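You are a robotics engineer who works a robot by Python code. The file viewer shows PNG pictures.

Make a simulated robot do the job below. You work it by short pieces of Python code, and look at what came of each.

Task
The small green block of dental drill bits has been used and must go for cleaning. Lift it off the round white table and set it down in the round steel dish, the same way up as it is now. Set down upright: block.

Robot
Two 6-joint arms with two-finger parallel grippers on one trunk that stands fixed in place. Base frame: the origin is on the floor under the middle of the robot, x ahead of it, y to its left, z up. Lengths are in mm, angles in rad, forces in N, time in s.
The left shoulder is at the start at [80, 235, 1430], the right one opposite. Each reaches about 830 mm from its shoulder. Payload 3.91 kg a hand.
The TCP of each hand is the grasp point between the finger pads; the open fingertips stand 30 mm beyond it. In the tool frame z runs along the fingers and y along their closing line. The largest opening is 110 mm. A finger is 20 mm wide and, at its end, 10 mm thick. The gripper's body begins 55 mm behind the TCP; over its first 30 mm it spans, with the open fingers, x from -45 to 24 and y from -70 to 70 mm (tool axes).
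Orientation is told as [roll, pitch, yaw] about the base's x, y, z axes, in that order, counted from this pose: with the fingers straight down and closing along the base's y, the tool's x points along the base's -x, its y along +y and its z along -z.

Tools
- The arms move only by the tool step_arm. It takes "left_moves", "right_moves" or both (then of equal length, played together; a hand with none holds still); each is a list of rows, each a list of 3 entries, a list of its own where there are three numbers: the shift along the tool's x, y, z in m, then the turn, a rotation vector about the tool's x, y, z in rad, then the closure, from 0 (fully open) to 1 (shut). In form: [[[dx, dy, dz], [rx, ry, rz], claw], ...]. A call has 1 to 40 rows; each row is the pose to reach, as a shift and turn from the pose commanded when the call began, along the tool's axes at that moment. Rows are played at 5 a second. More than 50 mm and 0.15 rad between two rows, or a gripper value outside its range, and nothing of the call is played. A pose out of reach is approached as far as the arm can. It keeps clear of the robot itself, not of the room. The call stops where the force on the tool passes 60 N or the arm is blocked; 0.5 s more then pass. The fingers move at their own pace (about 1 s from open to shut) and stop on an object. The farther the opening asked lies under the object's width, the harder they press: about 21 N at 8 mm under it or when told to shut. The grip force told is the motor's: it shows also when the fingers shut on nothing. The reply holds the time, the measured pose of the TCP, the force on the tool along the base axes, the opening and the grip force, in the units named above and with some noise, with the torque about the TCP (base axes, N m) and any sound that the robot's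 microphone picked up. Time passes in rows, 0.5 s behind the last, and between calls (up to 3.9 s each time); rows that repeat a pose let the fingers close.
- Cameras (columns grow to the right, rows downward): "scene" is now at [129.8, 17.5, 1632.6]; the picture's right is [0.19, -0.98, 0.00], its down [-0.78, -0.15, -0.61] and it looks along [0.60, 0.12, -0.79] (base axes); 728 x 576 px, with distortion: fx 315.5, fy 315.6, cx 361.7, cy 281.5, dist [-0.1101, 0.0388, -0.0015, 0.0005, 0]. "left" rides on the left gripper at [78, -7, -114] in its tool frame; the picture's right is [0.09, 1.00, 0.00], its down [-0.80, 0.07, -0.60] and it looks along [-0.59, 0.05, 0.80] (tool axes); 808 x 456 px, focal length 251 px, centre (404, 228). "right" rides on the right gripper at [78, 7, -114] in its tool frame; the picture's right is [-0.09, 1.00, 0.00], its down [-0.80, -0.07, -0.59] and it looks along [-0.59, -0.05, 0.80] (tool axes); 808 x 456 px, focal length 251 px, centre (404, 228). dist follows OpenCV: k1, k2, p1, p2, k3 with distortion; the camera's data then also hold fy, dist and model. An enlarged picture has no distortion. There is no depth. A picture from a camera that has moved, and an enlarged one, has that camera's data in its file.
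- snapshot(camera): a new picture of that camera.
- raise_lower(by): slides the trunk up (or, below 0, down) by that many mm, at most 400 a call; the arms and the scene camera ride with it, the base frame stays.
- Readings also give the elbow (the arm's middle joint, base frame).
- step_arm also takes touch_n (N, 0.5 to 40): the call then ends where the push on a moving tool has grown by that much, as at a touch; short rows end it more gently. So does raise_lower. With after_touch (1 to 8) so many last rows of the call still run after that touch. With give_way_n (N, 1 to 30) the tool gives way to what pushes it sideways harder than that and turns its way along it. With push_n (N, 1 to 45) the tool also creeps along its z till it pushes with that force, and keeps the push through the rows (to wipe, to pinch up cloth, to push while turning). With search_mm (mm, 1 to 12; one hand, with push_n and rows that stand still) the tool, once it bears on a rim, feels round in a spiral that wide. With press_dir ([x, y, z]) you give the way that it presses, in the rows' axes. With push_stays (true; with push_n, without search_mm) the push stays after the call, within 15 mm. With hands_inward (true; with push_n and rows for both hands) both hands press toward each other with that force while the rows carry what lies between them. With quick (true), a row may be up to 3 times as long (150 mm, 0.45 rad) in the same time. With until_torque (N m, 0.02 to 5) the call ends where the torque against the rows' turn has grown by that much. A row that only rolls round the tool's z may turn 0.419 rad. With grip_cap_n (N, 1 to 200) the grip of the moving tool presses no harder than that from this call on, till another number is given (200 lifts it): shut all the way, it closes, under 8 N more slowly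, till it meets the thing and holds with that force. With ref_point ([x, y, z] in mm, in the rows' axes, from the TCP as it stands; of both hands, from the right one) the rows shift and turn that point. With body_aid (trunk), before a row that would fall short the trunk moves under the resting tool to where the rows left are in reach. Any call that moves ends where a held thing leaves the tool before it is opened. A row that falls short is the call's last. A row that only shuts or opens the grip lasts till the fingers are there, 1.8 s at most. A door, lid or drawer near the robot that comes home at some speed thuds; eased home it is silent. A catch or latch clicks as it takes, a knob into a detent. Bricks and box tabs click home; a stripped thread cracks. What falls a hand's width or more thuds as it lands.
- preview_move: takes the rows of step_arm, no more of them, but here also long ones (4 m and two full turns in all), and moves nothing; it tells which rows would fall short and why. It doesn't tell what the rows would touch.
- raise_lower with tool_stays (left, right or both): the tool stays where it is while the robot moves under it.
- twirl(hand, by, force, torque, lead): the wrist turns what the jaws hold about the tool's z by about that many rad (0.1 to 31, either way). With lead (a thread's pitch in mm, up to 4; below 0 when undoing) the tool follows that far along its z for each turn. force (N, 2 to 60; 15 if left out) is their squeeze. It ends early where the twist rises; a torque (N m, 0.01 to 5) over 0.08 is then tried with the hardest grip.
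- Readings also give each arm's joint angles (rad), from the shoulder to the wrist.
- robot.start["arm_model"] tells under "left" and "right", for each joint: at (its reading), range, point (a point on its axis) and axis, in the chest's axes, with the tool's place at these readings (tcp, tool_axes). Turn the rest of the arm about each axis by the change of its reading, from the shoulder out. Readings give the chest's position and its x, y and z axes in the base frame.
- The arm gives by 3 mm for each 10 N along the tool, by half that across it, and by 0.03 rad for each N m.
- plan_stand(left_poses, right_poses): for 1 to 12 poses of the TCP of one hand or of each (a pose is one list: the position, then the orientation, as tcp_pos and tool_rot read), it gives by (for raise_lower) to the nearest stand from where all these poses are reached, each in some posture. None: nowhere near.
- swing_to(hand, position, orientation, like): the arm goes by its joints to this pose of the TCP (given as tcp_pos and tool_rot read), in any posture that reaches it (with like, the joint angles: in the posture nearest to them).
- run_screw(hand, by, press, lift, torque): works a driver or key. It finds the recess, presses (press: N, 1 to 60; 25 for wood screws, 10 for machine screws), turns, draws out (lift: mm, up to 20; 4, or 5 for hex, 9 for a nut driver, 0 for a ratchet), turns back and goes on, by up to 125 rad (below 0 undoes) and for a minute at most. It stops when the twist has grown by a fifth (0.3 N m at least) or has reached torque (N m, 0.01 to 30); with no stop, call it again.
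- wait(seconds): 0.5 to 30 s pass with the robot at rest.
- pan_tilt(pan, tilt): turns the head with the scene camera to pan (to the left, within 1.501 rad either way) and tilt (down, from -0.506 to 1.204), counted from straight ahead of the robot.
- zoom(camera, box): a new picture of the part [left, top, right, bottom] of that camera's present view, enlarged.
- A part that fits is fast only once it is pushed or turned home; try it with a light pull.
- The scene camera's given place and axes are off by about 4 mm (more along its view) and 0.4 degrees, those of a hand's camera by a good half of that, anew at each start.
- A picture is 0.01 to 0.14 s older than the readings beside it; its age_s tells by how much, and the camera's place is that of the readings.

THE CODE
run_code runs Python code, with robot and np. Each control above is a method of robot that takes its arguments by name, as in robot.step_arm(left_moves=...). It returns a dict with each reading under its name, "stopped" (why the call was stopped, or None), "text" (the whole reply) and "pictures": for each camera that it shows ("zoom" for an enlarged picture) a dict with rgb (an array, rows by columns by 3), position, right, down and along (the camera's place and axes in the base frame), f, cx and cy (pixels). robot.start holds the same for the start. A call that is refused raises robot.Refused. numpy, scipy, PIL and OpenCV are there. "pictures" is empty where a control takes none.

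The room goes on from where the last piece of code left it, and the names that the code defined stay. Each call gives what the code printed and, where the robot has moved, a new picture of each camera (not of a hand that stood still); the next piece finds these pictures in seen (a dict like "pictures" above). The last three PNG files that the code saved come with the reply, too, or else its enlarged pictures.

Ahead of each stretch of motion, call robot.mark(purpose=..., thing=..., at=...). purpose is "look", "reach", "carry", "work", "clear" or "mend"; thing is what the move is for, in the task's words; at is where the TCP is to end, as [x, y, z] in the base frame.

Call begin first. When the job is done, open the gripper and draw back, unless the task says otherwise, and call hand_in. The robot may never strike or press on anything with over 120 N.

Request:
begin()

```text
The code runs in /workdir/runs/start0.
clock: 0.0
left_tcp_pos: [354.3, 372.8, 1066.8]
left_tool_rot: [-0.003, 0.002, 0.0]
left_force: [0.1, 0.3, 0.9]
left_moment: [-0.01, -0.03, 0.01]
left_finger_gap: 109.9
left_gripper_force: 0.1
left_joint angles: [-0.024, 0.681, 0.0, 2.133, 0.752, -1.974, 0.367]
left_elbow: [92.8, 455.6, 1157.7]
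right_tcp_pos: [576.0, -27.5, 1098.4]
right_tool_rot: [0.0, 0.003, -0.001]
right_force: [-1.6, 0.0, -0.8]
right_moment: [0.01, -0.01, 0.02]
right_finger_gap: 109.9
right_gripper_force: 0.0
right_joint angles: [0.75, -0.286, 0.0, 1.264, -0.164, -1.988, 0.293]
right_elbow: [308.6, -113.2, 1190.9]
trunk travel left (down, up): [-925.0, 15.0]
chest position: [4.2, 2.6, 1430.8]
chest axes: [[1.0, 0.0, -0.0035], [0.0, 1.0, -0.0019], [0.0035, 0.0019, 1.0]]
head pan, tilt: [0.192, 0.915]
at 0 s; pictures: scene, right, left
```

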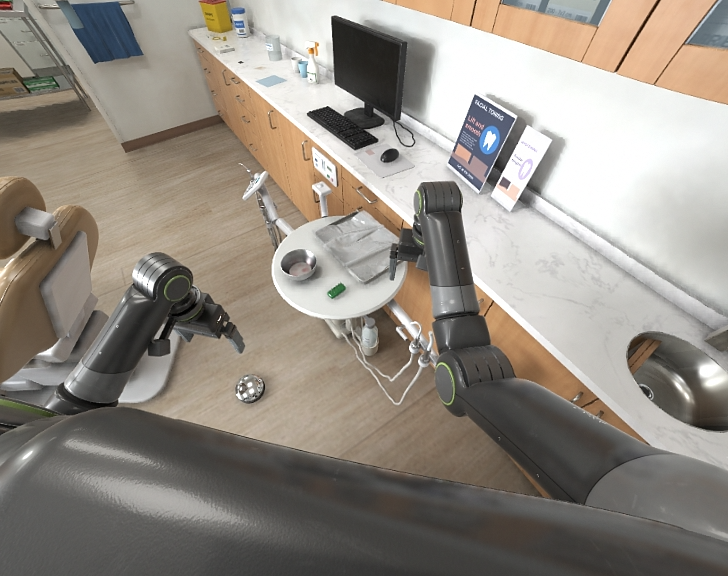

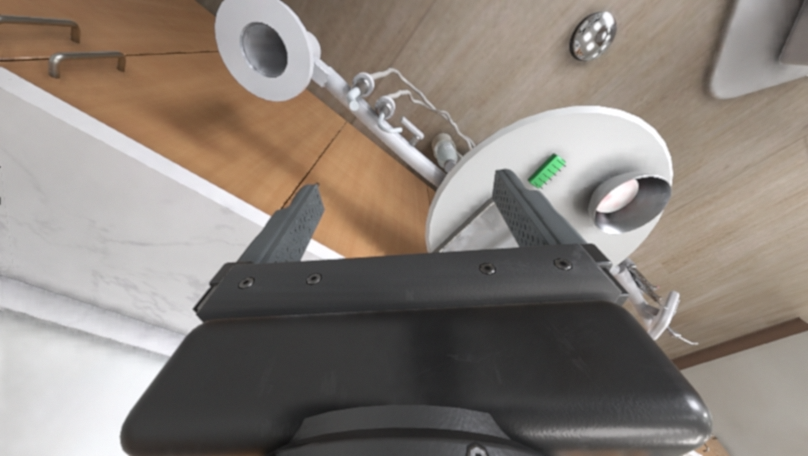

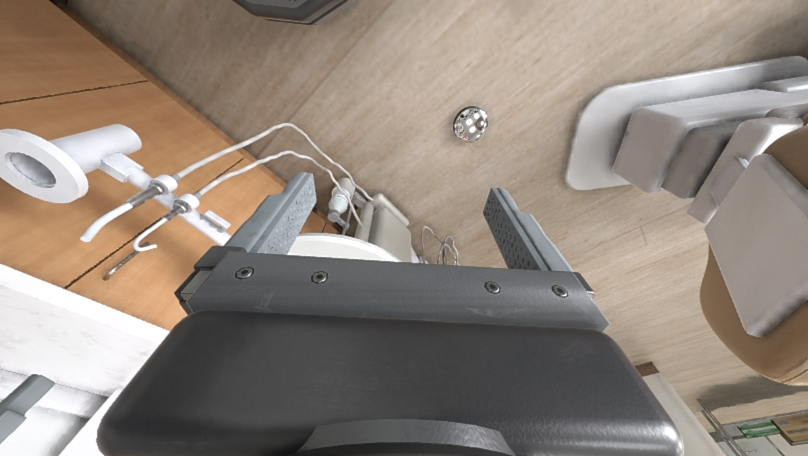

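```python
from PIL import Image
print(robot.start.keys())
for k,p in robot.start['pictures'].items():
    print(k,{a:(b if a!='rgb' else b.shape) for a,b in p.items()})
z1=robot.zoom(camera='scene',box=[260,200,420,330])
z2=robot.zoom(camera='scene',box=[306,266,366,314])
z3=robot.zoom(camera='right',box=[500,130,700,250])
for z in (z1,z2,z3):
    print(z['text'])
    print({a:(b if a!='rgb' else b.shape) for a,b in z['pictures']['zoom'].items()})
for i,z in enumerate((z1,z2,z3)):
    Image.fromarray(z['pictures']['zoom']['rgb']).save(f'z{i+1}.png')
print(robot.start['arm_model'])
```

```text
dict_keys(['stopped', 'text', 'clock', 'left_tcp_pos', 'left_tool_rot', 'left_force', 'left_moment', 'left_finger_gap', 'left_gripper_force', 'left_joint angles', 'left_elbow', 'right_tcp_pos', 'right_tool_rot', 'right_force', 'right_moment', 'right_finger_gap', 'right_gripper_force', 'right_joint angles', 'right_elbow', 'trunk travel left (down, up)', 'chest position', 'chest axes', 'head pan, tilt', 'pictures', 'arm_model'])
scene {'position': array([ 129.8,   17.5, 1632.6]), 'right': array([ 0.1915, -0.9815,  0.0012]), 'down': array([-0.7799, -0.1529, -0.607 ]), 'along': array([ 0.5959,  0.1153, -0.7947]), 'f': 315.5, 'cx': 361.7, 'cy': 281.5, 'fy': 315.6, 'dist': array([-0.1101,  0.0388, -0.0015,  0.0005,  0.    ]), 'model': 'radial', 'age_s': 0.092, 'rgb': (576, 728, 3)}
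right {'position': array([ 498.9,  -20.4, 1212.7]), 'right': array([ 8.830e-02,  9.961e-01, -6.000e-04]), 'down': array([ 0.802 , -0.0707,  0.5931]), 'along': array([ 0.5908, -0.0529, -0.8051]), 'f': 250.9, 'cx': 404.0, 'cy': 228.0, 'age_s': 0.098, 'rgb': (456, 808, 3)}
left {'position': array([ 279.3,  365.4, 1182.6]), 'right': array([-0.0879,  0.9961, -0.001 ]), 'down': array([0.8016, 0.0713, 0.5936]), 'along': array([ 0.5914,  0.0514, -0.8048]), 'f': 250.9, 'cx': 404.0, 'cy': 228.0, 'age_s': 0.104, 'rgb': (456, 808, 3)}
4.35 times; it has an f, cx and cy of its own
{'position': array([ 129.8,   17.5, 1632.6]), 'right': array([ 0.1915, -0.9815,  0.0012]), 'down': array([-0.7799, -0.1529, -0.607 ]), 'along': array([ 0.5959,  0.1153, -0.7947]), 'f': 1372.1, 'cx': 461.3, 'cy': 360.3, 'age_s': 0.092, 'rgb': (575, 728, 3)}
11.92 times; it has an f, cx and cy of its own
{'position': array([ 129.8,   17.5, 1632.6]), 'right': array([ 0.1915, -0.9815,  0.0012]), 'down': array([-0.7799, -0.1529, -0.607 ]), 'along': array([ 0.5959,  0.1153, -0.7947]), 'f': 3762.3, 'cx': 671.7, 'cy': 184.7, 'age_s': 0.092, 'rgb': (575, 728, 3)}
3.80 times; it has an f, cx and cy of its own
{'position': array([ 498.9,  -20.4, 1212.7]), 'right': array([ 8.830e-02,  9.961e-01, -6.000e-04]), 'down': array([ 0.802 , -0.0707,  0.5931]), 'along': array([ 0.5908, -0.0529, -0.8051]), 'f': 953.4, 'cx': -340.8, 'cy': 372.4, 'age_s': 0.098, 'rgb': (456, 808, 3)}
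{'left': {'at': [-0.02478, 0.6812, 0.0, 2.13349, 0.75294, -1.97362, 0.36722], 'range': [[-1.15192, 2.96706], [-0.40143, 2.56563], [0.0, 0.0], [0.03491, 2.51327], [-2.86234, 2.86234], [-2.00713, 2.00713], [-3.00197, 3.00197]], 'point': [[75.0, 162.3, 0.8], [74.5, 232.3, 0.9], [72.5, 298.6, -80.5], [87.6, 453.3, -270.9], [177.4, 433.3, -247.5], [346.2, 367.9, -169.3], [346.5, 368.1, -224.3]], 'axis': [[0.0009, -0.9684, -0.2492], [0.9998, 0.0062, -0.0206], [0.0, 0.0, 0.0], [-0.0082, -0.7756, -0.6312], [-0.8562, 0.3315, -0.3963], [-0.3592, -0.9333, -0.0047], [-0.006, -0.0027, 1.0]], 'slides': [False, False, False, False, False, False, False], 'tcp': [347.3, 368.4, -359.3], 'tool_axes': [[-1.0, 0.0001, -0.006], [0.0001, 1.0, 0.0027], [0.006, 0.0027, -1.0]]}, 'right': {'at': [0.74997, -0.28711, 0.0, 1.26362, -0.16476, -1.98758, 0.29322], 'range': [[-1.15192, 2.96706], [-0.40143, 2.56563], [0.0, 0.0], [0.03491, 2.51327], [-2.86234, 2.86234], [-2.00713, 2.00713], [-3.00197, 3.00197]], 'point': [[75.0, -167.7, 0.1], [86.8, -236.6, 4.5], [148.5, -200.7, -72.4], [307.2, -113.7, -238.8], [395.0, -83.8, -218.6], [567.2, -31.9, -137.7], [567.5, -31.8, -192.7]], 'axis': [[-0.0009, -0.9694, 0.2456], [-0.7294, -0.1674, -0.6633], [0.0, 0.0, 0.0], [0.3492, -0.9248, -0.1507], [0.8731, 0.2628, 0.4106], [0.2888, -0.9574, -0.0012], [0.0057, 0.003, -1.0]], 'slides': [False, False, False, False, False, False, False], 'tcp': [568.3, -31.4, -327.7], 'tool_axes': [[-1.0, 0.0004, -0.0057], [0.0004, 1.0, 0.003], [0.0057, 0.003, -1.0]]}}
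at 0 s; pictures: z1.png, z2.png, z3.png
```

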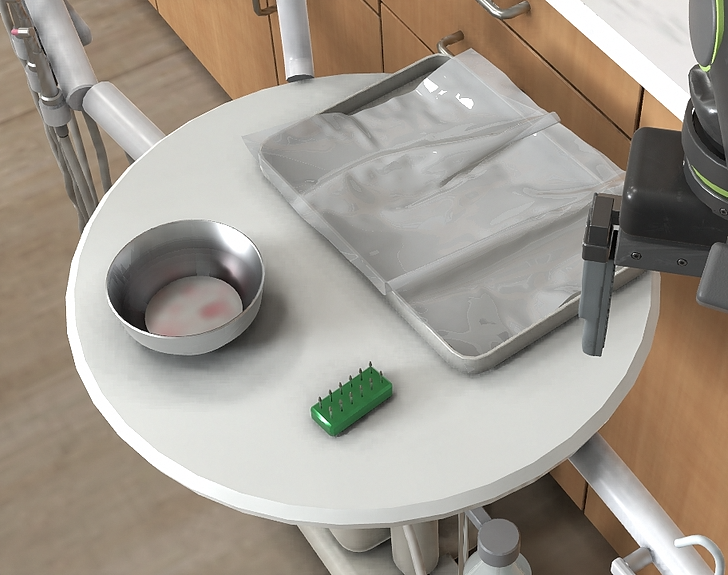

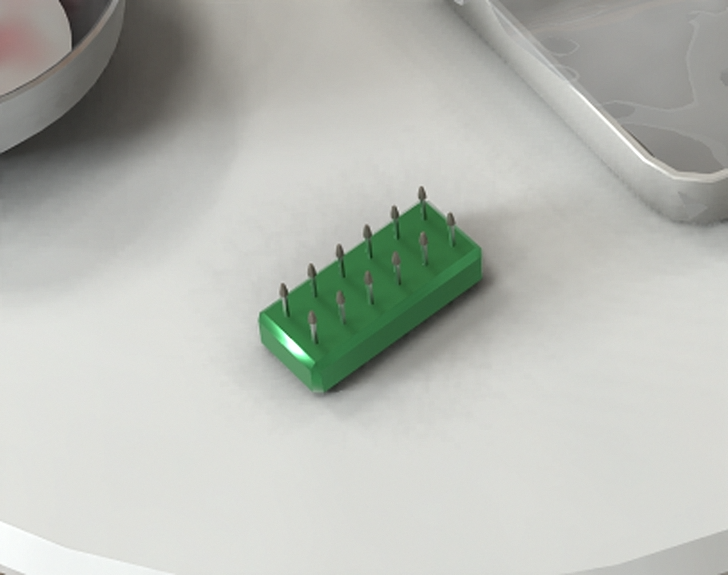

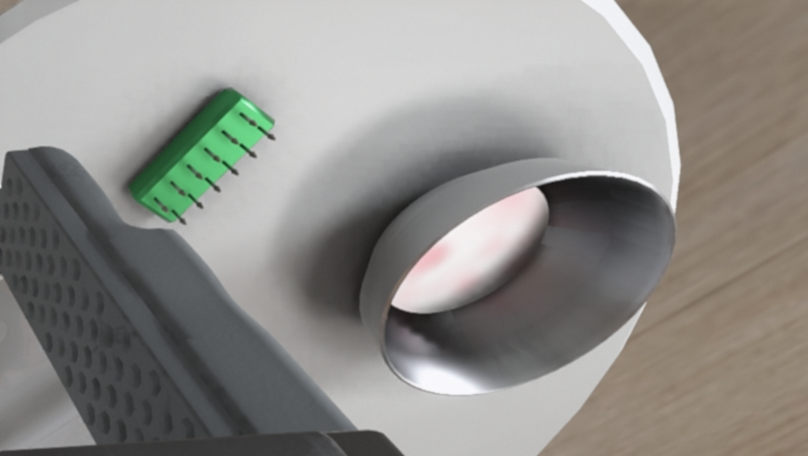

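```python
z4=robot.zoom(camera='right',box=[505,140,595,200])
z5=robot.zoom(camera='scene',box=[272,240,326,290])
z6=robot.zoom(camera='right',box=[570,160,690,245])
for i,z in zip((4,5,6),(z4,z5,z6)):
    print(z['text'])
    print({a:(b if a!='rgb' else b.shape) for a,b in z['pictures']['zoom'].items()})
    Image.fromarray(z['pictures']['zoom']['rgb']).save(f'z{i}.png')
def ray(p,u,v):
    d=p['right']*(u-p['cx'])/p['f']+p['down']*(v-p['cy'])/p.get('fy',p['f'])+p['along']
    return np.array(p['position'],float), d/np.linalg.norm(d)
def tri(*obs):
    A=np.zeros((3,3));b=np.zeros(3)
    rs=[ray(*o) for o in obs]
    for o,d in rs:
        M=np.eye(3)-np.outer(d,d);A+=M;b+=M@o
    X=np.linalg.solve(A,b)
    return X,[np.linalg.norm(np.cross(X-o,d)) for o,d in rs]
def proj(p,X):
    d=np.asarray(X,float)-p['position']
    z=d@p['along']
    return np.stack([p['cx']+p['f']*(d@p['right'])/z,p['cy']+p.get('fy',p['f'])*(d@p['down'])/z],-1)
def onz(p,u,v,z):
    o,d=ray(p,u,v);return o+d*(z-o[2])/d[2]
Z={i:z['pictures']['zoom'] for i,z in zip(range(1,7),(z1,z2,z3,z4,z5,z6))}
```

```text
7.60 times; it has an f, cx and cy of its own
{'position': array([ 498.9,  -20.4, 1212.7]), 'right': array([ 8.830e-02,  9.961e-01, -6.000e-04]), 'down': array([ 0.802 , -0.0707,  0.5931]), 'along': array([ 0.5908, -0.0529, -0.8051]), 'f': 1906.8, 'cx': -705.6, 'cy': 668.8, 'age_s': 0.098, 'rgb': (456, 808, 3)}
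11.37 times; it has an f, cx and cy of its own
{'position': array([ 129.8,   17.5, 1632.6]), 'right': array([ 0.1915, -0.9815,  0.0012]), 'down': array([-0.7799, -0.1529, -0.607 ]), 'along': array([ 0.5959,  0.1153, -0.7947]), 'f': 3588.0, 'cx': 1082.6, 'cy': 476.3, 'age_s': 0.092, 'rgb': (575, 728, 3)}
5.36 times; it has an f, cx and cy of its own
{'position': array([ 498.9,  -20.4, 1212.7]), 'right': array([ 8.830e-02,  9.961e-01, -6.000e-04]), 'down': array([ 0.802 , -0.0707,  0.5931]), 'along': array([ 0.5908, -0.0529, -0.8051]), 'f': 1346.0, 'cx': -808.4, 'cy': 364.8, 'age_s': 0.098, 'rgb': (456, 808, 3)}
at 0 s; pictures: z4.png, z5.png, z6.png
```

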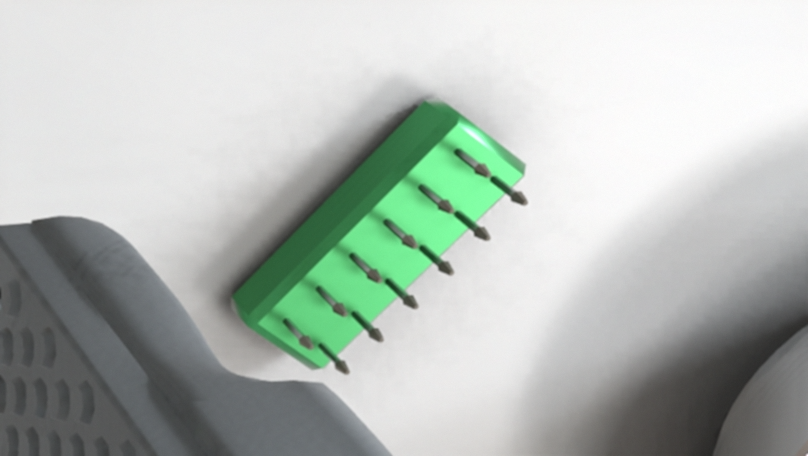

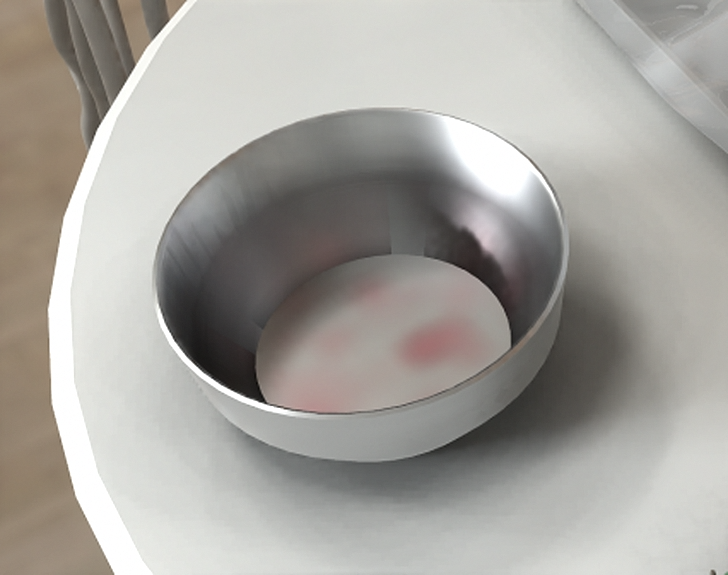

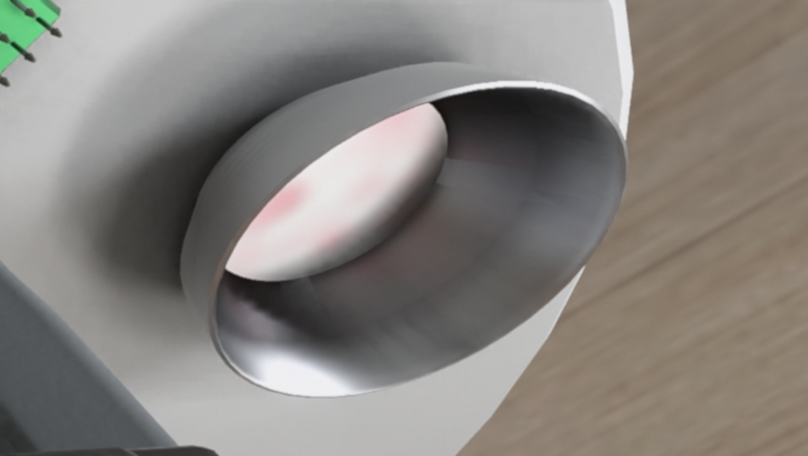

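```python
np.set_printoptions(precision=2,suppress=True)
sn=[(313,311),(341,291),(368,271),(396,252),(423,232),(450,213)]
sf=[(283,284),(311,264),(339,244),(367,225),(394,206),(421,187)]
rn=[(490,175),(453,210),(417,247),(381,280),(347,315),(312,348)]
rf=[(527,204),(490,239),(453,273),(417,307),(383,341),(349,374)]
T=[]
for a,b in zip(sn+sf,rn+rf):
    X,e=tri((Z[2],*a),(Z[4],*b));T.append(X);print(X,np.round(e,1))
print('bases')
for a,b in zip([(316,343),(343,324),(371,304),(399,285),(426,265),(452,246)],[(457,152),(421,188),(386,223),(352,257),(319,289),(285,321)]):
    print(*tri((Z[2],*a),(Z[4],*b)))
print('corners')
for a,b in [((320,393),(428,100)),((482,277),(232,298)),((319,364),(459,120)),((261,314),(525,171))]:
    print(*tri((Z[2],*a),(Z[4],*b)))
from scipy.optimize import least_squares
def fitcirc(obs,x0):
    def res(x):
        r=[]
        for p,pts in obs:
            for u,v in pts:
                P=onz(p,u,v,x[2]);r.append(np.hypot(P[0]-x[0],P[1]-x[1])-x[3])
        return r
    s=least_squares(res,x0);return s.x,np.abs(s.fun).max()
rim5=[(153,278),(175,213),(240,148),(320,115),(400,107),(480,125),(540,170),(568,240),(550,310),(500,362),(420,403),(330,419),(250,409),(190,370),(160,320)]
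rim6=[(209,315),(225,255),(280,185),(350,135),(430,97),(520,81),(590,97),(627,160),(610,228),(560,290),(480,349),(400,384),(320,397),(260,387),(222,355)]
print(fitcirc([(Z[5],rim5),(Z[6],rim6)],[650,280,900,60]))
fl5=[(256,362),(270,319),(310,280),(360,258),(410,254),(460,268),(500,300),(511,335),(264,398)]
fl6=[(226,269),(270,281),(320,272),(370,248),(415,207),(443,165),(447,135),(431,104)]
print(fitcirc([(Z[5],fl5),(Z[6],fl6)],[650,280,850,40]))
```

```text
[677.53 219.83 822.51] [0.3 0.3]
[684.93 214.01 822.81] [0.4 0.4]
[693.2  208.76 822.21] [0.3 0.3]
[700.52 202.84 822.37] [0.4 0.4]
[708.49 197.34 822.32] [0.3 0.3]
[716.62 191.83 821.56] [0.4 0.4]
[685.31 230.14 821.54] [0.2 0.2]
[692.85 224.36 821.79] [0.2 0.2]
[700.49 218.55 821.88] [0.4 0.4]
[708.17 212.75 821.84] [0.4 0.4]
[716.01 207.22 821.75] [0.2 0.2]
[723.93 201.64 821.51] [0.2 0.2]
bases
[678.32 220.47 806.94] [np.float64(0.012523721954245635), np.float64(0.012523721954516318)]
[686.46 215.17 806.06] [np.float64(0.11777505069433755), np.float64(0.11777505069457585)]
[694.12 209.29 806.35] [np.float64(0.1159337014594421), np.float64(0.11593370145972498)]
[701.58 203.34 806.73] [np.float64(0.22114675543035206), np.float64(0.22114675543029885)]
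[708.9  197.48 807.31] [np.float64(0.03279868370881477), np.float64(0.0327986837086641)]
[717.28 192.21 806.03] [np.float64(0.09255910194427446), np.float64(0.0925591019444266)]
corners
[671.18 218.51 793.94] [np.float64(0.04801894670631316), np.float64(0.04801894670661833)]
[715.68 183.81 795.79] [np.float64(0.2273437546338143), np.float64(0.22734375463387577)]
[669.71 217.18 810.05] [np.float64(0.08585226881553062), np.float64(0.085852268815778)]
[684.74 237.32 806.33] [np.float64(0.33219835578574647), np.float64(0.3321983557855294)]
(array([764.81, 355.84, 836.38,  60.03]), np.float64(1.2067111885382857))
(array([764.4 , 355.14, 794.29,  38.43]), np.float64(0.9811218348279809))
at 0 s; pictures: none, as the robot has not moved
```

```python
import cv2
from scipy.spatial.transform import Rotation as Rot
R0=np.diag([-1.,1,-1])
def Rof(rpy): return Rot.from_euler('xyz',rpy).as_matrix()@R0
def rpyof(R): return Rot.from_matrix(R@R0).as_euler('xyz')
S=robot.start['pictures']['scene'];RC=robot.start['pictures']['right'];LC=robot.start['pictures']['left']
def und(p,u,v):
    K=np.array([[p['f'],0,p['cx']],[0,p['fy'],p['cy']],[0,0,1]])
    return cv2.undistortPoints(np.array([[[u,v]]],float),K,p['dist'],P=K)[0,0]
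tab=[(75,290),(100,210),(160,140),(230,100),(350,73),(650,320),(620,390),(540,460),(440,500),(330,509),(220,482),(130,420),(85,350)]
P=np.array([onz(Z[1],u,v,792) for u,v in tab])
s=least_squares(lambda x:np.hypot(P[:,0]-x[0],P[:,1]-x[1])-x[2],[780,200,200]);print('table',s.x,np.abs(s.fun).max())
for t in (20,25,30,35,40):
    tt=np.radians(t)
    poses=[]
    for c,yaw in (((701,211.5),-36),((764.6,355.5),0)):
        rpy=[0,-tt,np.radians(yaw)];R=Rof(rpy)
        p=np.array([*c,801])-R[:,2]*24
        poses+= [[*p,*rpy],[*(p+[0,0,80]),*rpy]]
    r=robot.plan_stand(left_poses=[[float(a) for a in q] for q in poses])
    print(t,R[:,2],r['text'])
z7=robot.zoom(camera='scene',box=[340,170,620,440]);Image.fromarray(z7['pictures']['zoom']['rgb']).save('z7.png')
z8=robot.zoom(camera='right',box=[0,0,480,270]);Image.fromarray(z8['pictures']['zoom']['rgb']).save('z8.png')
z9=robot.zoom(camera='scene',box=[0,140,330,440]);Image.fromarray(z9['pictures']['zoom']['rgb']).save('z9.png')
for i,z in ((7,z7),(8,z8),(9,z9)): Z[i]=z['pictures']['zoom']
```

```text
table [844.56 233.81 234.2 ] 2.162598155767739
20 [ 0.34  0.   -0.94] by: None
25 [ 0.42  0.   -0.91] by: -400.0
30 [ 0.5   0.   -0.87] by: -400.0
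35 [ 0.57  0.   -0.82] by: -400.0
40 [ 0.64  0.   -0.77] by: -400.0
at 0 s; pictures: scene, z7.png, z8.png, z9.png
```

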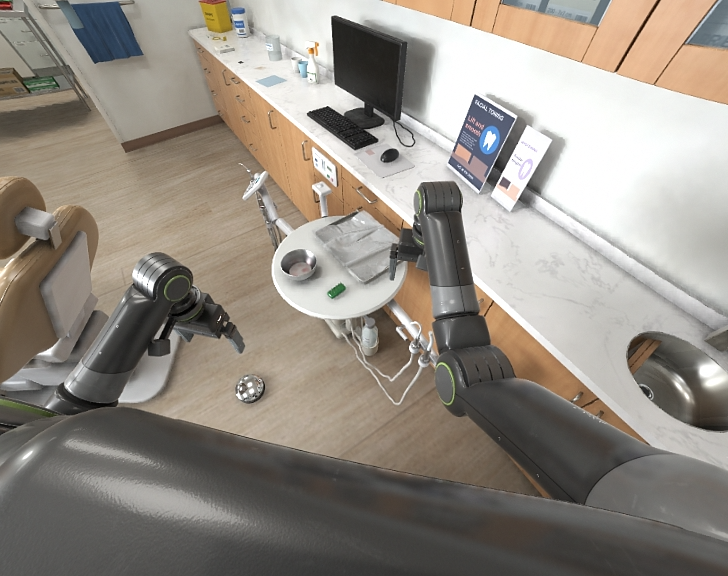

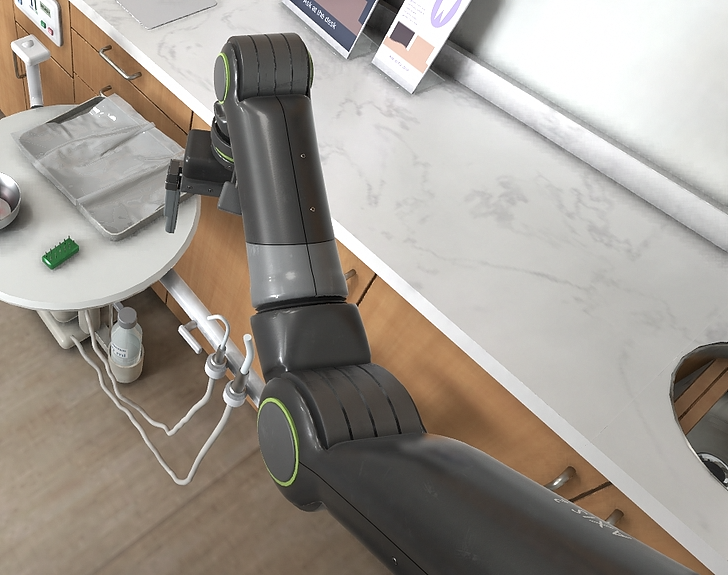

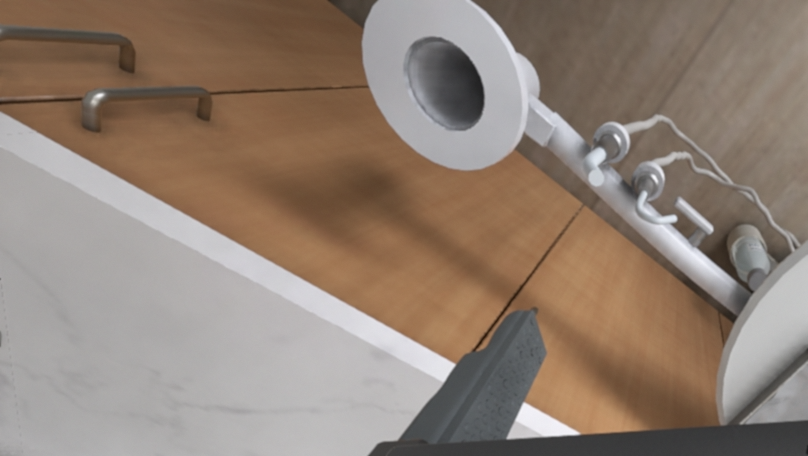

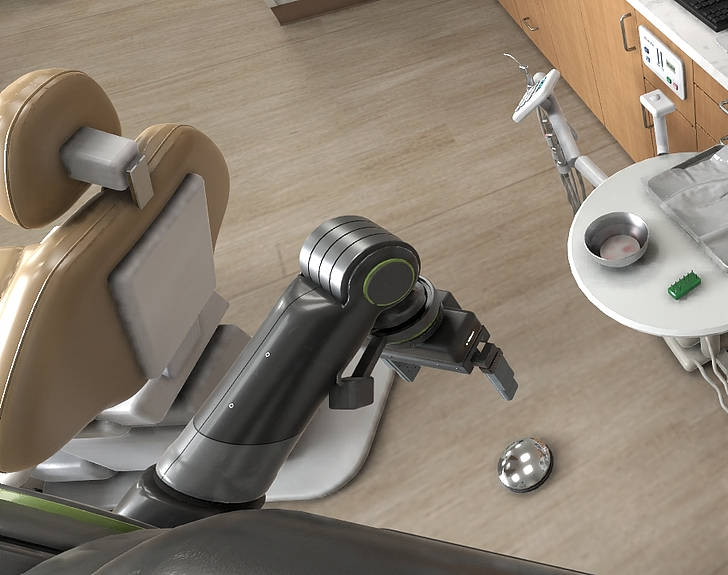

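```python
AM=robot.start['arm_model']
def fk(side,q,dz=0):
    m=AM[side];R=np.eye(3);t=np.zeros(3);pts=[]
    for i in range(7):
        a=np.array(m['axis'][i]);p=np.array(m['point'][i])
        pts.append(R@p+t)
        if np.linalg.norm(a)<.5: continue
        Ri=Rot.from_rotvec(a/np.linalg.norm(a)*(q[i]-m['at'][i])).as_matrix()
        t=R@(p-Ri@p)+t;R=R@Ri
    C=np.array(robot.start['chest axes']).T;c=np.array(robot.start['chest position'])+[0,0,dz]
    return C@(R@np.array(m['tcp'])+t)+c, C@R@np.array(m['tool_axes']).T,[C@p+c for p in pts]
def ik(side,p,R,dz,q0=None):
    m=AM[side];idx=[0,1,3,4,5,6]
    q0=np.array(m['at'] if q0 is None else q0,float)
    lo=np.array([m['range'][i][0] for i in idx]);hi=np.array([m['range'][i][1] for i in idx])
    def res(x):
        q=q0.copy();q[idx]=x
        P,Q,_=fk(side,q,dz)
        return np.r_[P-p,200*Rot.from_matrix(Q@R.T).as_rotvec()]
    s=least_squares(res,np.clip(q0[idx],lo+1e-4,hi-1e-4),bounds=(lo,hi))
    q=q0.copy();q[idx]=s.x
    return q,np.linalg.norm(s.fun)
for dz in (-200,-250,-300,-350,-400):
  for t in (25,30,35):
    tt=np.radians(t)
    for c,yaw in (((701,211.5),-36),((764.6,355.5),5)):
        R=Rof([0,-tt,np.radians(yaw)]);p=np.array([*c,801])-R[:,2]*24
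        q,e=ik('left',p,R,dz);print(dz,t,yaw,q,round(e,1),fk('left',q,dz)[2][3])
  q,e=ik('right',np.array(robot.start['right_tcp_pos']),R0,dz);print('  right stays',q,e,fk('right',q,dz)[2][3])
print('counter seam',tri((Z[7],377,275),(Z[8],468,358)))
print('suction collar1',tri((Z[7],235,393),(Z[8],611,142),(LC,165,185)))
print('suction collar2',tri((Z[7],217,367),(Z[8],648,180),(LC,186,204)))
print('suction tip',tri((Z[7],247,338),(Z[8],596,178),(LC,86,238)))
print('waste ring',tri((Z[8],445,82),(LC,32,168)))
```

```text
-200 25 -36 [ 0.73  0.19  0.    0.94  0.45 -1.29 -0.6 ] 0.0 [337.53 276.56 989.98]
-200 25 5 [ 1.03  0.33  0.    0.24  0.34 -0.87 -0.08] 0.0 [ 403.72  299.98 1089.15]
-200 30 -36 [ 0.67  0.21  0.    1.    0.51 -1.23 -0.62] 0.0 [324.11 284.01 978.56]
-200 30 5 [ 0.89  0.33  0.    0.52  0.31 -0.91 -0.02] 0.0 [ 375.66  310.3  1045.18]
-200 35 -36 [ 0.63  0.22  0.    1.04  0.58 -1.16 -0.65] 0.0 [311.29 290.75 968.79]
-200 35 5 [ 0.8   0.32  0.    0.66  0.3  -0.87  0.  ] 0.0 [ 356.81  314.89 1021.69]
  right stays [ 1.62 -0.12  0.    0.23  0.26 -2.01  0.43] 87.07613084564771 [ 420.9   -97.8  1251.22]
-250 25 -36 [ 0.74  0.22  0.    1.08  0.46 -1.43 -0.54] 0.0 [342.01 282.67 945.72]
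-250 25 5 [ 0.94  0.36  0.    0.6   0.31 -1.13 -0.  ] 0.0 [ 386.29  315.57 1014.1 ]
-250 30 -36 [ 0.69  0.23  0.    1.14  0.51 -1.37 -0.55] 0.0 [328.97 290.57 934.46]
-250 30 5 [ 0.86  0.35  0.    0.75  0.31 -1.1   0.03] 0.0 [368.47 321.21 989.52]
-250 35 -36 [ 0.65  0.24  0.    1.18  0.58 -1.3  -0.57] 0.0 [316.11 297.82 924.51]
-250 35 5 [ 0.79  0.35  0.    0.85  0.29 -1.05  0.05] 0.0 [352.43 324.98 970.39]
  right stays [ 1.8  -0.1   0.    0.03  0.32 -2.    0.41] 83.35563358054091 [ 412.25  -91.72 1263.5 ]
-300 25 -36 [ 0.78  0.24  0.    1.18  0.47 -1.56 -0.49] 0.0 [351.72 288.33 907.52]
-300 25 5 [ 0.94  0.38  0.    0.76  0.32 -1.29  0.03] 0.0 [386.09 324.09 968.05]
-300 30 -36 [ 0.73  0.26  0.    1.24  0.53 -1.49 -0.49] 0.0 [339.14 296.82 896.05]
-300 30 5 [ 0.87  0.38  0.    0.88  0.31 -1.25  0.05] 0.0 [370.62 329.41 946.45]
-300 35 -36 [ 0.68  0.27  0.    1.28  0.59 -1.42 -0.5 ] 0.0 [326.41 304.72 885.65]
-300 35 5 [ 0.81  0.38  0.    0.98  0.3  -1.19  0.07] 0.0 [355.89 333.31 928.43]
  right stays [ 1.88 -0.07  0.    0.03  0.35 -2.01  0.41] 77.983836021857 [ 406.11  -93.73 1242.81]
-350 25 -36 [ 0.83  0.27  0.    1.24  0.5  -1.67 -0.44] 0.0 [364.87 293.48 874.7 ]
-350 25 5 [ 0.98  0.41  0.    0.85  0.33 -1.42  0.05] 0.0 [391.47 330.33 931.29]
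-350 30 -36 [ 0.79  0.28  0.    1.31  0.55 -1.6  -0.43] 0.0 [352.92 302.65 862.82]
-350 30 5 [ 0.91  0.41  0.    0.97  0.33 -1.38  0.07] 0.0 [377.6  335.96 910.62]
-350 35 -36 [ 0.74  0.3   0.    1.36  0.61 -1.53 -0.43] 0.0 [340.57 311.28 851.84]
-350 35 5 [ 0.85  0.41  0.    1.07  0.32 -1.32  0.09] 0.0 [363.99 340.36 892.79]
  right stays [ 1.96 -0.04  0.    0.03  0.37 -2.01  0.4 ] 72.41931625761337 [ 397.72  -96.69 1221.69]
-400 25 -36 [ 0.9   0.29  0.    1.28  0.53 -1.77 -0.39] 0.0 [379.97 297.84 846.95]
-400 25 5 [ 1.03  0.44  0.    0.91  0.34 -1.53  0.06] 0.0 [399.77 334.65 901.06]
-400 30 -36 [ 0.85  0.31  0.    1.35  0.59 -1.7  -0.38] 0.0 [368.86 307.73 834.59]
-400 30 5 [ 0.96  0.44  0.    1.02  0.34 -1.49  0.09] 0.0 [387.39 340.86 880.51]
-400 35 -36 [ 0.81  0.33  0.    1.4   0.64 -1.63 -0.37] 0.0 [357.14 317.15 822.96]
-400 35 5 [ 0.9   0.44  0.    1.12  0.34 -1.43  0.11] 0.0 [374.93 345.95 862.44]
  right stays [ 2.04 -0.01  0.    0.03  0.39 -2.01  0.4 ] 66.3223215678706 [ 387.2  -100.57 1199.7 ]
counter seam (array([ 744.93, -289.81,  807.36]), [np.float64(6.03268899764705), np.float64(6.032688997646987)])
suction collar1 (array([549.84, -96.01, 723.38]), [np.float64(1.6008278621655725), np.float64(1.048278061840113), np.float64(2.014344959170003)])
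suction collar2 (array([585.47, -63.51, 732.14]), [np.float64(3.400836197656366), np.float64(1.5065794483745418), np.float64(2.6830186441646227)])
suction tip (array([552.45, -85.  , 891.55]), [np.float64(1.2736812500599939), np.float64(0.9391351191575366), np.float64(0.7932793741081368)])
waste ring (array([ 488.39, -203.07,  809.98]), [np.float64(0.2108653467103343), np.float64(0.21086534671032386)])
at 0 s; pictures: none, as the robot has not moved
```

```python
print('ejector',tri((Z[7],217,316),(Z[8],655,220),(LC,139,249)))
print('tray edge',[onz(Z[1],u,v,810) for u,v in ((470,360),(388,285),(260,150))])
last=robot.start
def pose(side,r=None):
    r=r or last
    return np.array(r[side+'_tcp_pos'],float),Rof(r[side+'_tool_rot'])
def torows(p0,Rs,poses,claws):
    return [[(Rs.T@(p-p0)/1000).tolist(),Rot.from_matrix(Rs.T@R).as_rotvec().tolist(),float(c)] for (p,R),c in zip(poses,claws)]
def ease(n): 
    s=np.arange(1,n+1)/n;return s*s*(3-2*s)
def line(p0,Ra,p1,Rb,n):
    w=Rot.from_matrix(Ra.T@Rb).as_rotvec()
    return [(p0+(p1-p0)*s,Ra@Rot.from_rotvec(w*s).as_matrix()) for s in ease(n)]
TILT=np.radians(26)
Rg=Rof([0,-TILT,np.radians(-36)])
DZ=-240
pre=np.array([702,211,798.])-Rg[:,2]*95
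pl,Rl=pose('left');pr,Rr=pose('right')
n=12
Lp=line(pl,Rl,pre-[0,0,DZ],Rg,n)
pr1=np.array([650,-35,1210.]);Rr1=Rof([0,-0.5,0])
Rp=line(pr,Rr,pr1,Rr1,n)
ql=qr=None
for a,b in zip(Lp,Rp):
    ql,el=ik('left',*a,0,ql);qr,er=ik('right',*b,0,qr);print(ql,round(el,1),qr,round(er,1))
Lrows=torows(pl,Rl,Lp,0.5*ease(n));Rrows=torows(pr,Rr,Rp,[0]*n)
print(pre,robot.preview_move(left_moves=Lrows,right_moves=Rrows)['text'])
for yaw in (-36,-20,-10,0,10):
    R=Rof([0,-TILT,np.radians(yaw)]);p=np.array([765.6,355.5,801])-R[:,2]*30
    print(yaw,ik('left',p,R,DZ))
```

```text
ejector (array([590.23, -46.94, 870.19]), [np.float64(1.2498402115675142), np.float64(1.5659537739556528), np.float64(0.4174917860682536)])
tray edge [array([748.16, 130.46, 810.  ]), array([808.74, 207.77, 810.  ]), array([935.4 , 348.88, 810.  ])]
[-0.    0.67  0.    2.1   0.74 -1.97  0.34] 0.0 [ 0.77 -0.28  0.    1.23 -0.16 -1.97  0.3 ] 0.0
[ 0.04  0.63  0.    2.08  0.72 -1.98  0.29] 0.0 [ 0.77 -0.28  0.    1.25 -0.16 -1.96  0.3 ] 0.0
[ 0.11  0.58  0.    2.04  0.68 -1.99  0.22] 0.0 [ 0.78 -0.28  0.    1.27 -0.18 -1.95  0.29] 0.0
[ 0.18  0.52  0.    1.99  0.63 -1.98  0.13] 0.0 [ 0.78 -0.28  0.    1.3  -0.2  -1.93  0.28] 0.0
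[ 0.27  0.47  0.    1.91  0.59 -1.96  0.03] 0.0 [ 0.79 -0.29  0.    1.33 -0.21 -1.91  0.27] 0.0
[ 0.35  0.42  0.    1.82  0.55 -1.92 -0.07] 0.0 [ 0.8  -0.29  0.    1.35 -0.23 -1.89  0.26] 0.0
[ 0.43  0.37  0.    1.72  0.52 -1.86 -0.17] 0.0 [ 0.81 -0.29  0.    1.38 -0.25 -1.86  0.26] 0.0
[ 0.51  0.34  0.    1.61  0.51 -1.79 -0.26] 0.0 [ 0.82 -0.28  0.    1.4  -0.26 -1.83  0.25] 0.0
[ 0.58  0.31  0.    1.51  0.51 -1.72 -0.34] 0.0 [ 0.83 -0.28  0.    1.41 -0.27 -1.8   0.24] 0.0
[ 0.64  0.3   0.    1.41  0.51 -1.66 -0.41] 0.0 [ 0.84 -0.28  0.    1.42 -0.28 -1.78  0.24] 0.0
[ 0.68  0.29  0.    1.34  0.52 -1.62 -0.45] 0.0 [ 0.84 -0.28  0.    1.43 -0.29 -1.76  0.24] 0.0
[ 0.7   0.28  0.    1.32  0.52 -1.6  -0.47] 0.0 [ 0.84 -0.28  0.    1.43 -0.29 -1.76  0.24] 0.0
[668.31 235.48 883.39] every row is in reach
-36 (array([ 1.13,  0.44,  0.  ,  0.12,  0.74, -1.03, -1.05]), np.float64(8.03389808495629))
-20 (array([ 1.  ,  0.41,  0.  ,  0.43,  0.59, -1.08, -0.61]), np.float64(4.56179888172665e-12))
-10 (array([ 0.94,  0.39,  0.  ,  0.56,  0.48, -1.1 , -0.35]), np.float64(2.7894157690034443e-13))
0 (array([ 0.92,  0.37,  0.  ,  0.62,  0.37, -1.12, -0.11]), np.float64(3.000049428261388e-12))
10 (array([ 0.92,  0.34,  0.  ,  0.64,  0.25, -1.13,  0.11]), np.float64(3.008075126077795e-13))
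at 0 s; pictures: scene
```

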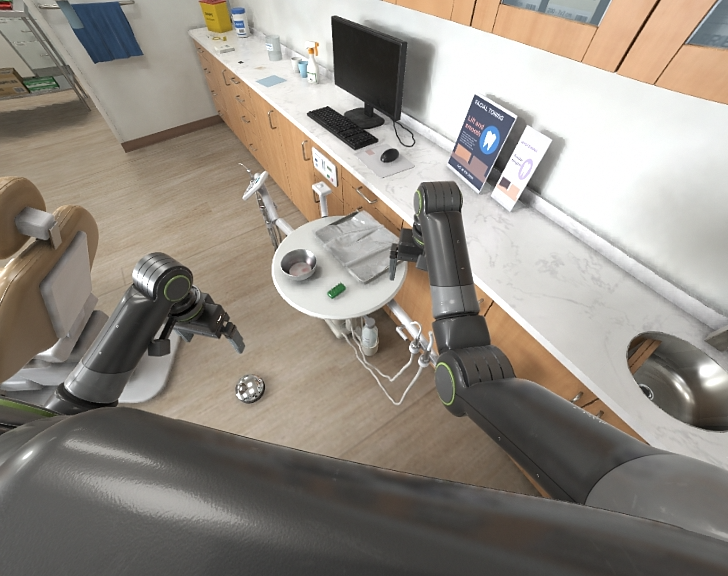

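```python
w=Rot.from_matrix(Rl.T@Rg).as_rotvec()
Lp=[(p,Rl@Rot.from_rotvec(w*s**0.8).as_matrix()) for (p,_),s in zip(Lp,ease(n))]
Lrows=torows(pl,Rl,Lp,0.5*ease(n))
robot.mark(purpose='reach',thing='small green block of dental drill bits',at=(pre-[0,0,DZ]).tolist())
last=robot.step_arm(left_moves=Lrows,right_moves=Rrows)
print(last['text'])
```

```text
clock: 3.7
left_tcp_pos: [667.3, 232.2, 1124.5]
left_tool_rot: [0.0, -0.451, -0.629]
left_force: [0.2, -0.3, -0.4]
left_moment: [0.02, -0.04, 0.03]
left_finger_gap: 56.0
left_gripper_force: 0.1
left_joint angles: [0.684, 0.278, 0.0, 1.365, 0.517, -1.627, -0.454]
left_elbow: [327.6, 308.3, 1184.4]
right_tcp_pos: [647.9, -36.4, 1210.2]
right_tool_rot: [-0.006, -0.5, 0.001]
right_force: [-0.4, 0.0, -0.3]
right_moment: [0.01, 0.01, 0.0]
right_finger_gap: 109.9
right_gripper_force: 0.1
right_joint angles: [0.824, -0.293, 0.0, 1.48, -0.311, -1.785, 0.218]
right_elbow: [328.4, -106.9, 1207.8]
left joints allow a turn about the tool's z of: [2.443, -3.316]
right joints allow a turn about the tool's z of: [2.793, -3.142]
trunk travel left (down, up): [-925.0, 15.0]
chest position: [7.5, 1.6, 1429.9]
chest axes: [[1.0, 0.0, -0.0049], [0.0, 1.0, -0.0011], [0.0049, 0.0011, 1.0]]
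head pan, tilt: [0.192, 0.915]
at 4 s; pictures: scene, right, left
```

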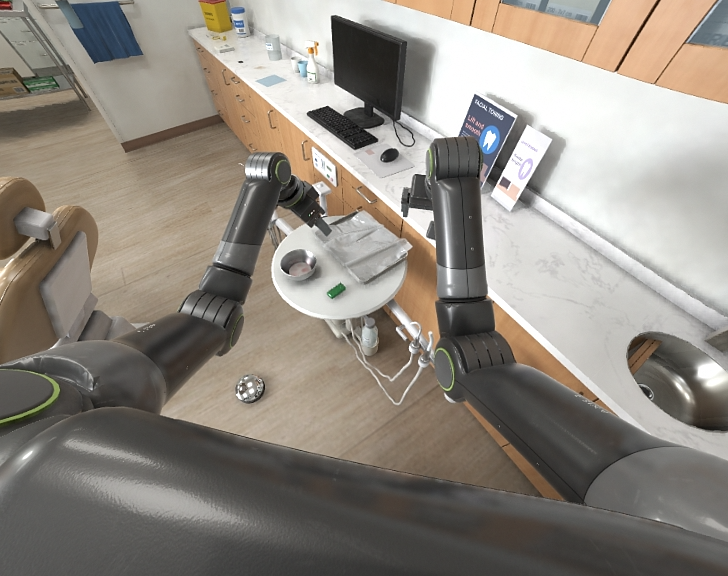

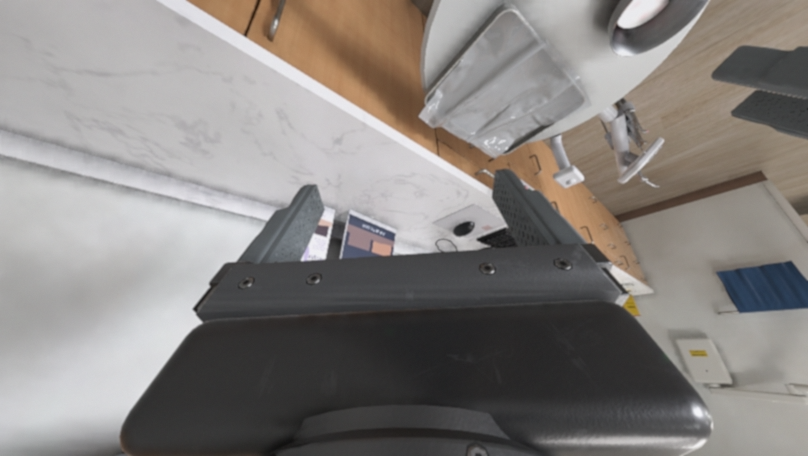

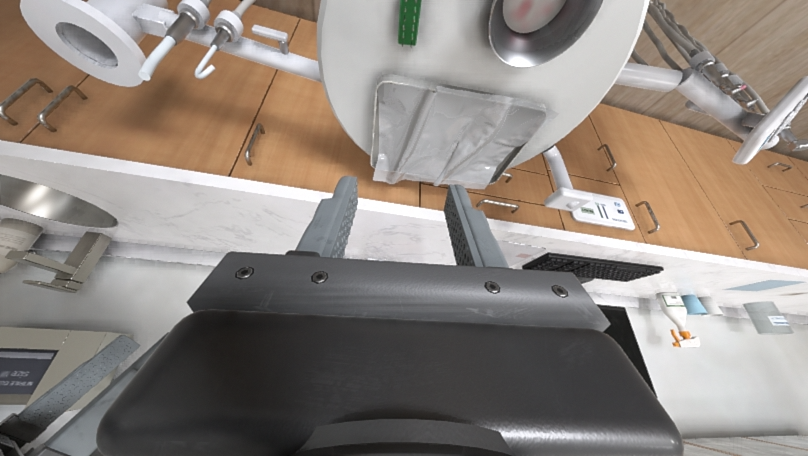

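```python
seen1=seen
Z[10]=robot.zoom(camera='left',box=[380,0,620,135])['pictures']['zoom']
robot.mark(purpose='reach',thing='small green block of dental drill bits',at=pre.tolist())
last=robot.raise_lower(by=DZ)
print(last['text'])
```

```text
clock: 7.1
left_tcp_pos: [666.0, 232.3, 885.1]
left_tool_rot: [0.0, -0.451, -0.629]
left_force: [-0.7, 0.9, 0.4]
left_moment: [-0.02, -0.01, 0.0]
left_finger_gap: 56.0
left_gripper_force: 0.1
left_joint angles: [0.686, 0.278, 0.0, 1.361, 0.517, -1.627, -0.454]
left_elbow: [328.6, 306.8, 947.3]
right_tcp_pos: [648.4, -36.8, 971.8]
right_tool_rot: [-0.006, -0.5, 0.001]
right_force: [1.2, 1.4, -0.4]
right_moment: [0.03, 0.01, -0.01]
right_finger_gap: 109.9
right_gripper_force: 0.0
right_joint angles: [0.827, -0.29, 0.0, 1.477, -0.307, -1.784, 0.22]
right_elbow: [326.5, -105.7, 970.8]
trunk travel left (down, up): [-685.0, 255.0]
chest position: [5.6, 2.2, 1189.8]
chest axes: [[1.0, 0.0, -0.0046], [0.0, 1.0, -0.0011], [0.0046, 0.0011, 1.0]]
head pan, tilt: [0.192, 0.915]
at 7 s; pictures: scene, right, left, 021_zoom.png
```

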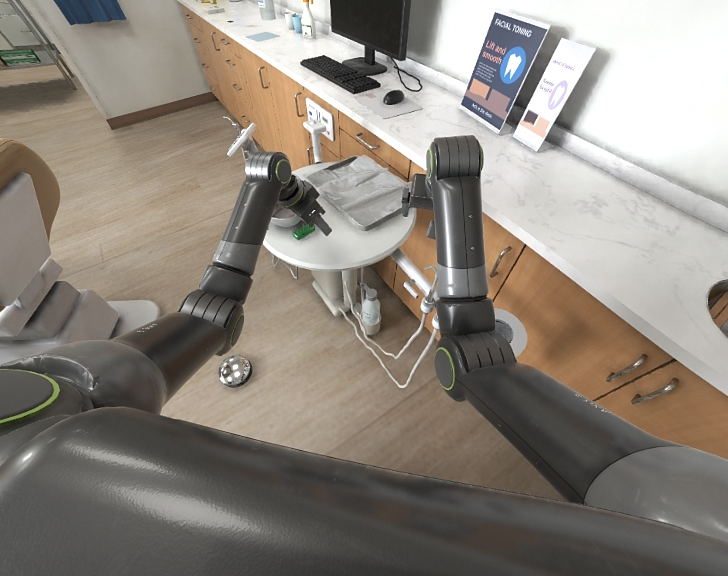

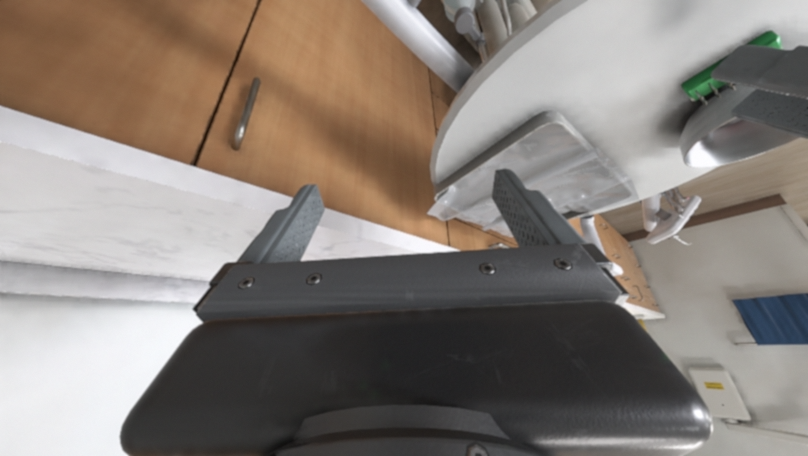

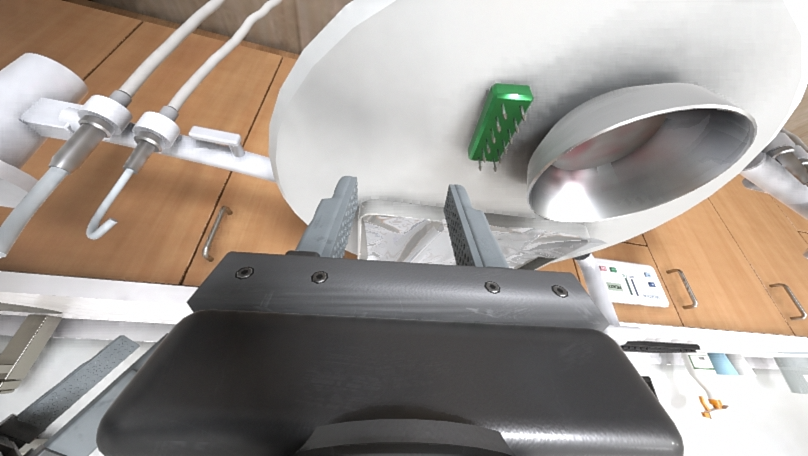

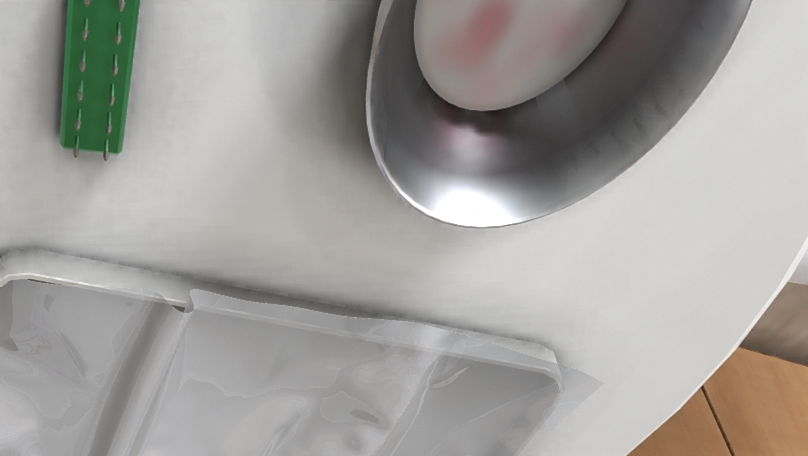

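```python
seen2=seen
from PIL import ImageDraw
def circ(c,r,z,n=60): 
    a=np.linspace(0,2*np.pi,n);return np.c_[c[0]+r*np.cos(a),c[1]+r*np.sin(a),np.full(n,z)]
def overlay(p,sets,name):
    im=Image.fromarray(p['rgb']).copy();d=ImageDraw.Draw(im)
    for X,col in sets:
        for u,v in proj(p,np.array(X)): d.ellipse([u-1.5,v-1.5,u+1.5,v+1.5],fill=col)
    im.save(name)
L2=robot.snapshot(camera='left')['pictures']['left']
print({a:b for a,b in L2.items() if a!='rgb'})
overlay(L2,[(T,'red'),(circ((764.8,355.8),60,836.4),'blue'),(circ((844.6,233.8),234,792,150),'orange')],'o1.png')
Z[11]=robot.zoom(camera='left',box=[410,75,600,182])['pictures']['zoom']
Z[12]=robot.zoom(camera='scene',box=[268,200,338,255])['pictures']['zoom']
for i in (11,12): Image.fromarray(Z[i]['rgb']).save(f'z{i}.png')
```

```text
{'position': array([567.2, 299.7, 956.3]), 'right': array([ 0.52,  0.85, -0.04]), 'down': array([ 0.41, -0.21,  0.89]), 'along': array([ 0.75, -0.48, -0.46]), 'f': 250.9, 'cx': 404.0, 'cy': 228.0, 'age_s': 0.099}
at 7 s; pictures: o1.png, z11.png, z12.png
```

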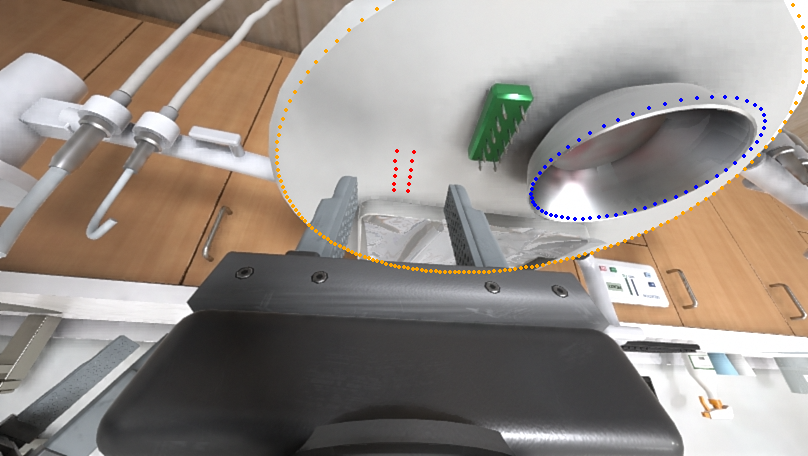

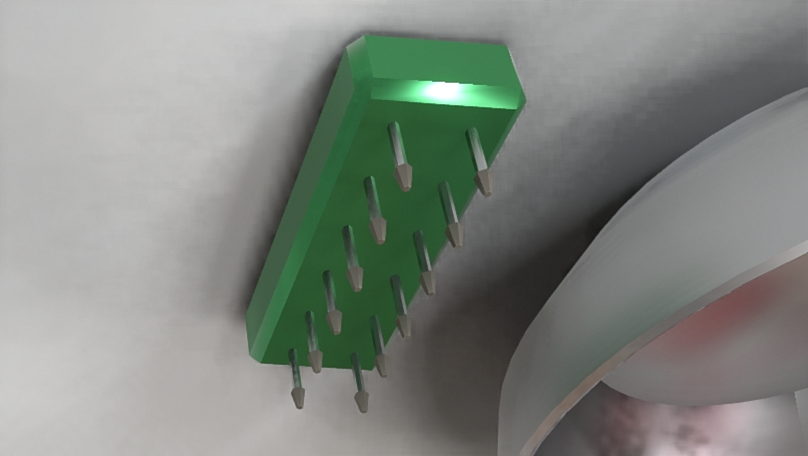

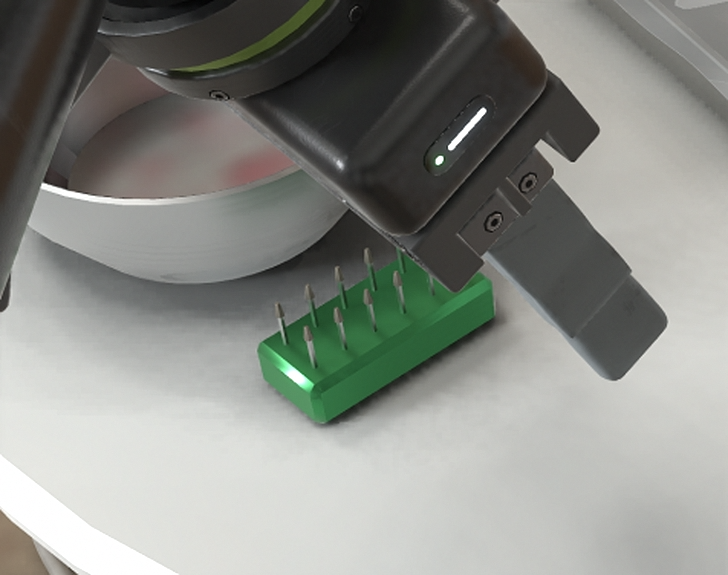

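```python
Z[13]=robot.zoom(camera='left',box=[505,70,785,228])['pictures']['zoom']
Z[14]=robot.zoom(camera='right',box=[640,20,808,180])['pictures']['zoom']
Z[15]=robot.zoom(camera='left',box=[290,150,520,280])['pictures']['zoom']
for i in (13,14,15): Image.fromarray(Z[i]['rgb']).save(f'z{i}.png')
ln=[(405,191),(379,244),(356,292),(335,334),(316,373),(299,409)]
lf=[(487,196),(457,247),(429,295),(405,338),(383,377),(364,412)]
lbn=[(394,124),(369,179),(348,228),(328,273),(310,313),(293,350)]
lbf=[(471,130),(444,184),(419,233),(395,277),(375,317),(356,354)]
s2n=[(307,326),(337,307),(368,289),(398,271)];s2f=[(278,303),(308,284),(338,266),(366,248)]
s2b=[(314,367),(344,349),(374,330),(404,311)]
for a,b in list(zip(ln,s2n))+list(zip(lf,s2f))+list(zip(lbn,s2b)):
    X,e=tri((Z[11],*a),(Z[12],*b));print(X,np.round(e,1))
```

```text
[682.38 293.54 828.43] [0.4 0.4]
[690.24 288.24 828.38] [0.2 0.2]
[698.82 282.9  827.58] [0.1 0.1]
[707.07 277.6  826.98] [0. 0.]
[688.26 303.07 829.07] [0.3 0.3]
[696.35 297.9  828.68] [0. 0.]
[704.32 292.53 828.46] [0.1 0.1]
[711.83 287.39 828.67] [0.2 0.2]
[682.52 294.06 814.12] [0.6 0.6]
[690.35 288.64 814.  ] [0.5 0.5]
[698.76 283.41 813.49] [0.3 0.3]
[707.12 278.01 813.12] [0.1 0.1]
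at 7 s; pictures: z13.png, z14.png, z15.png
```

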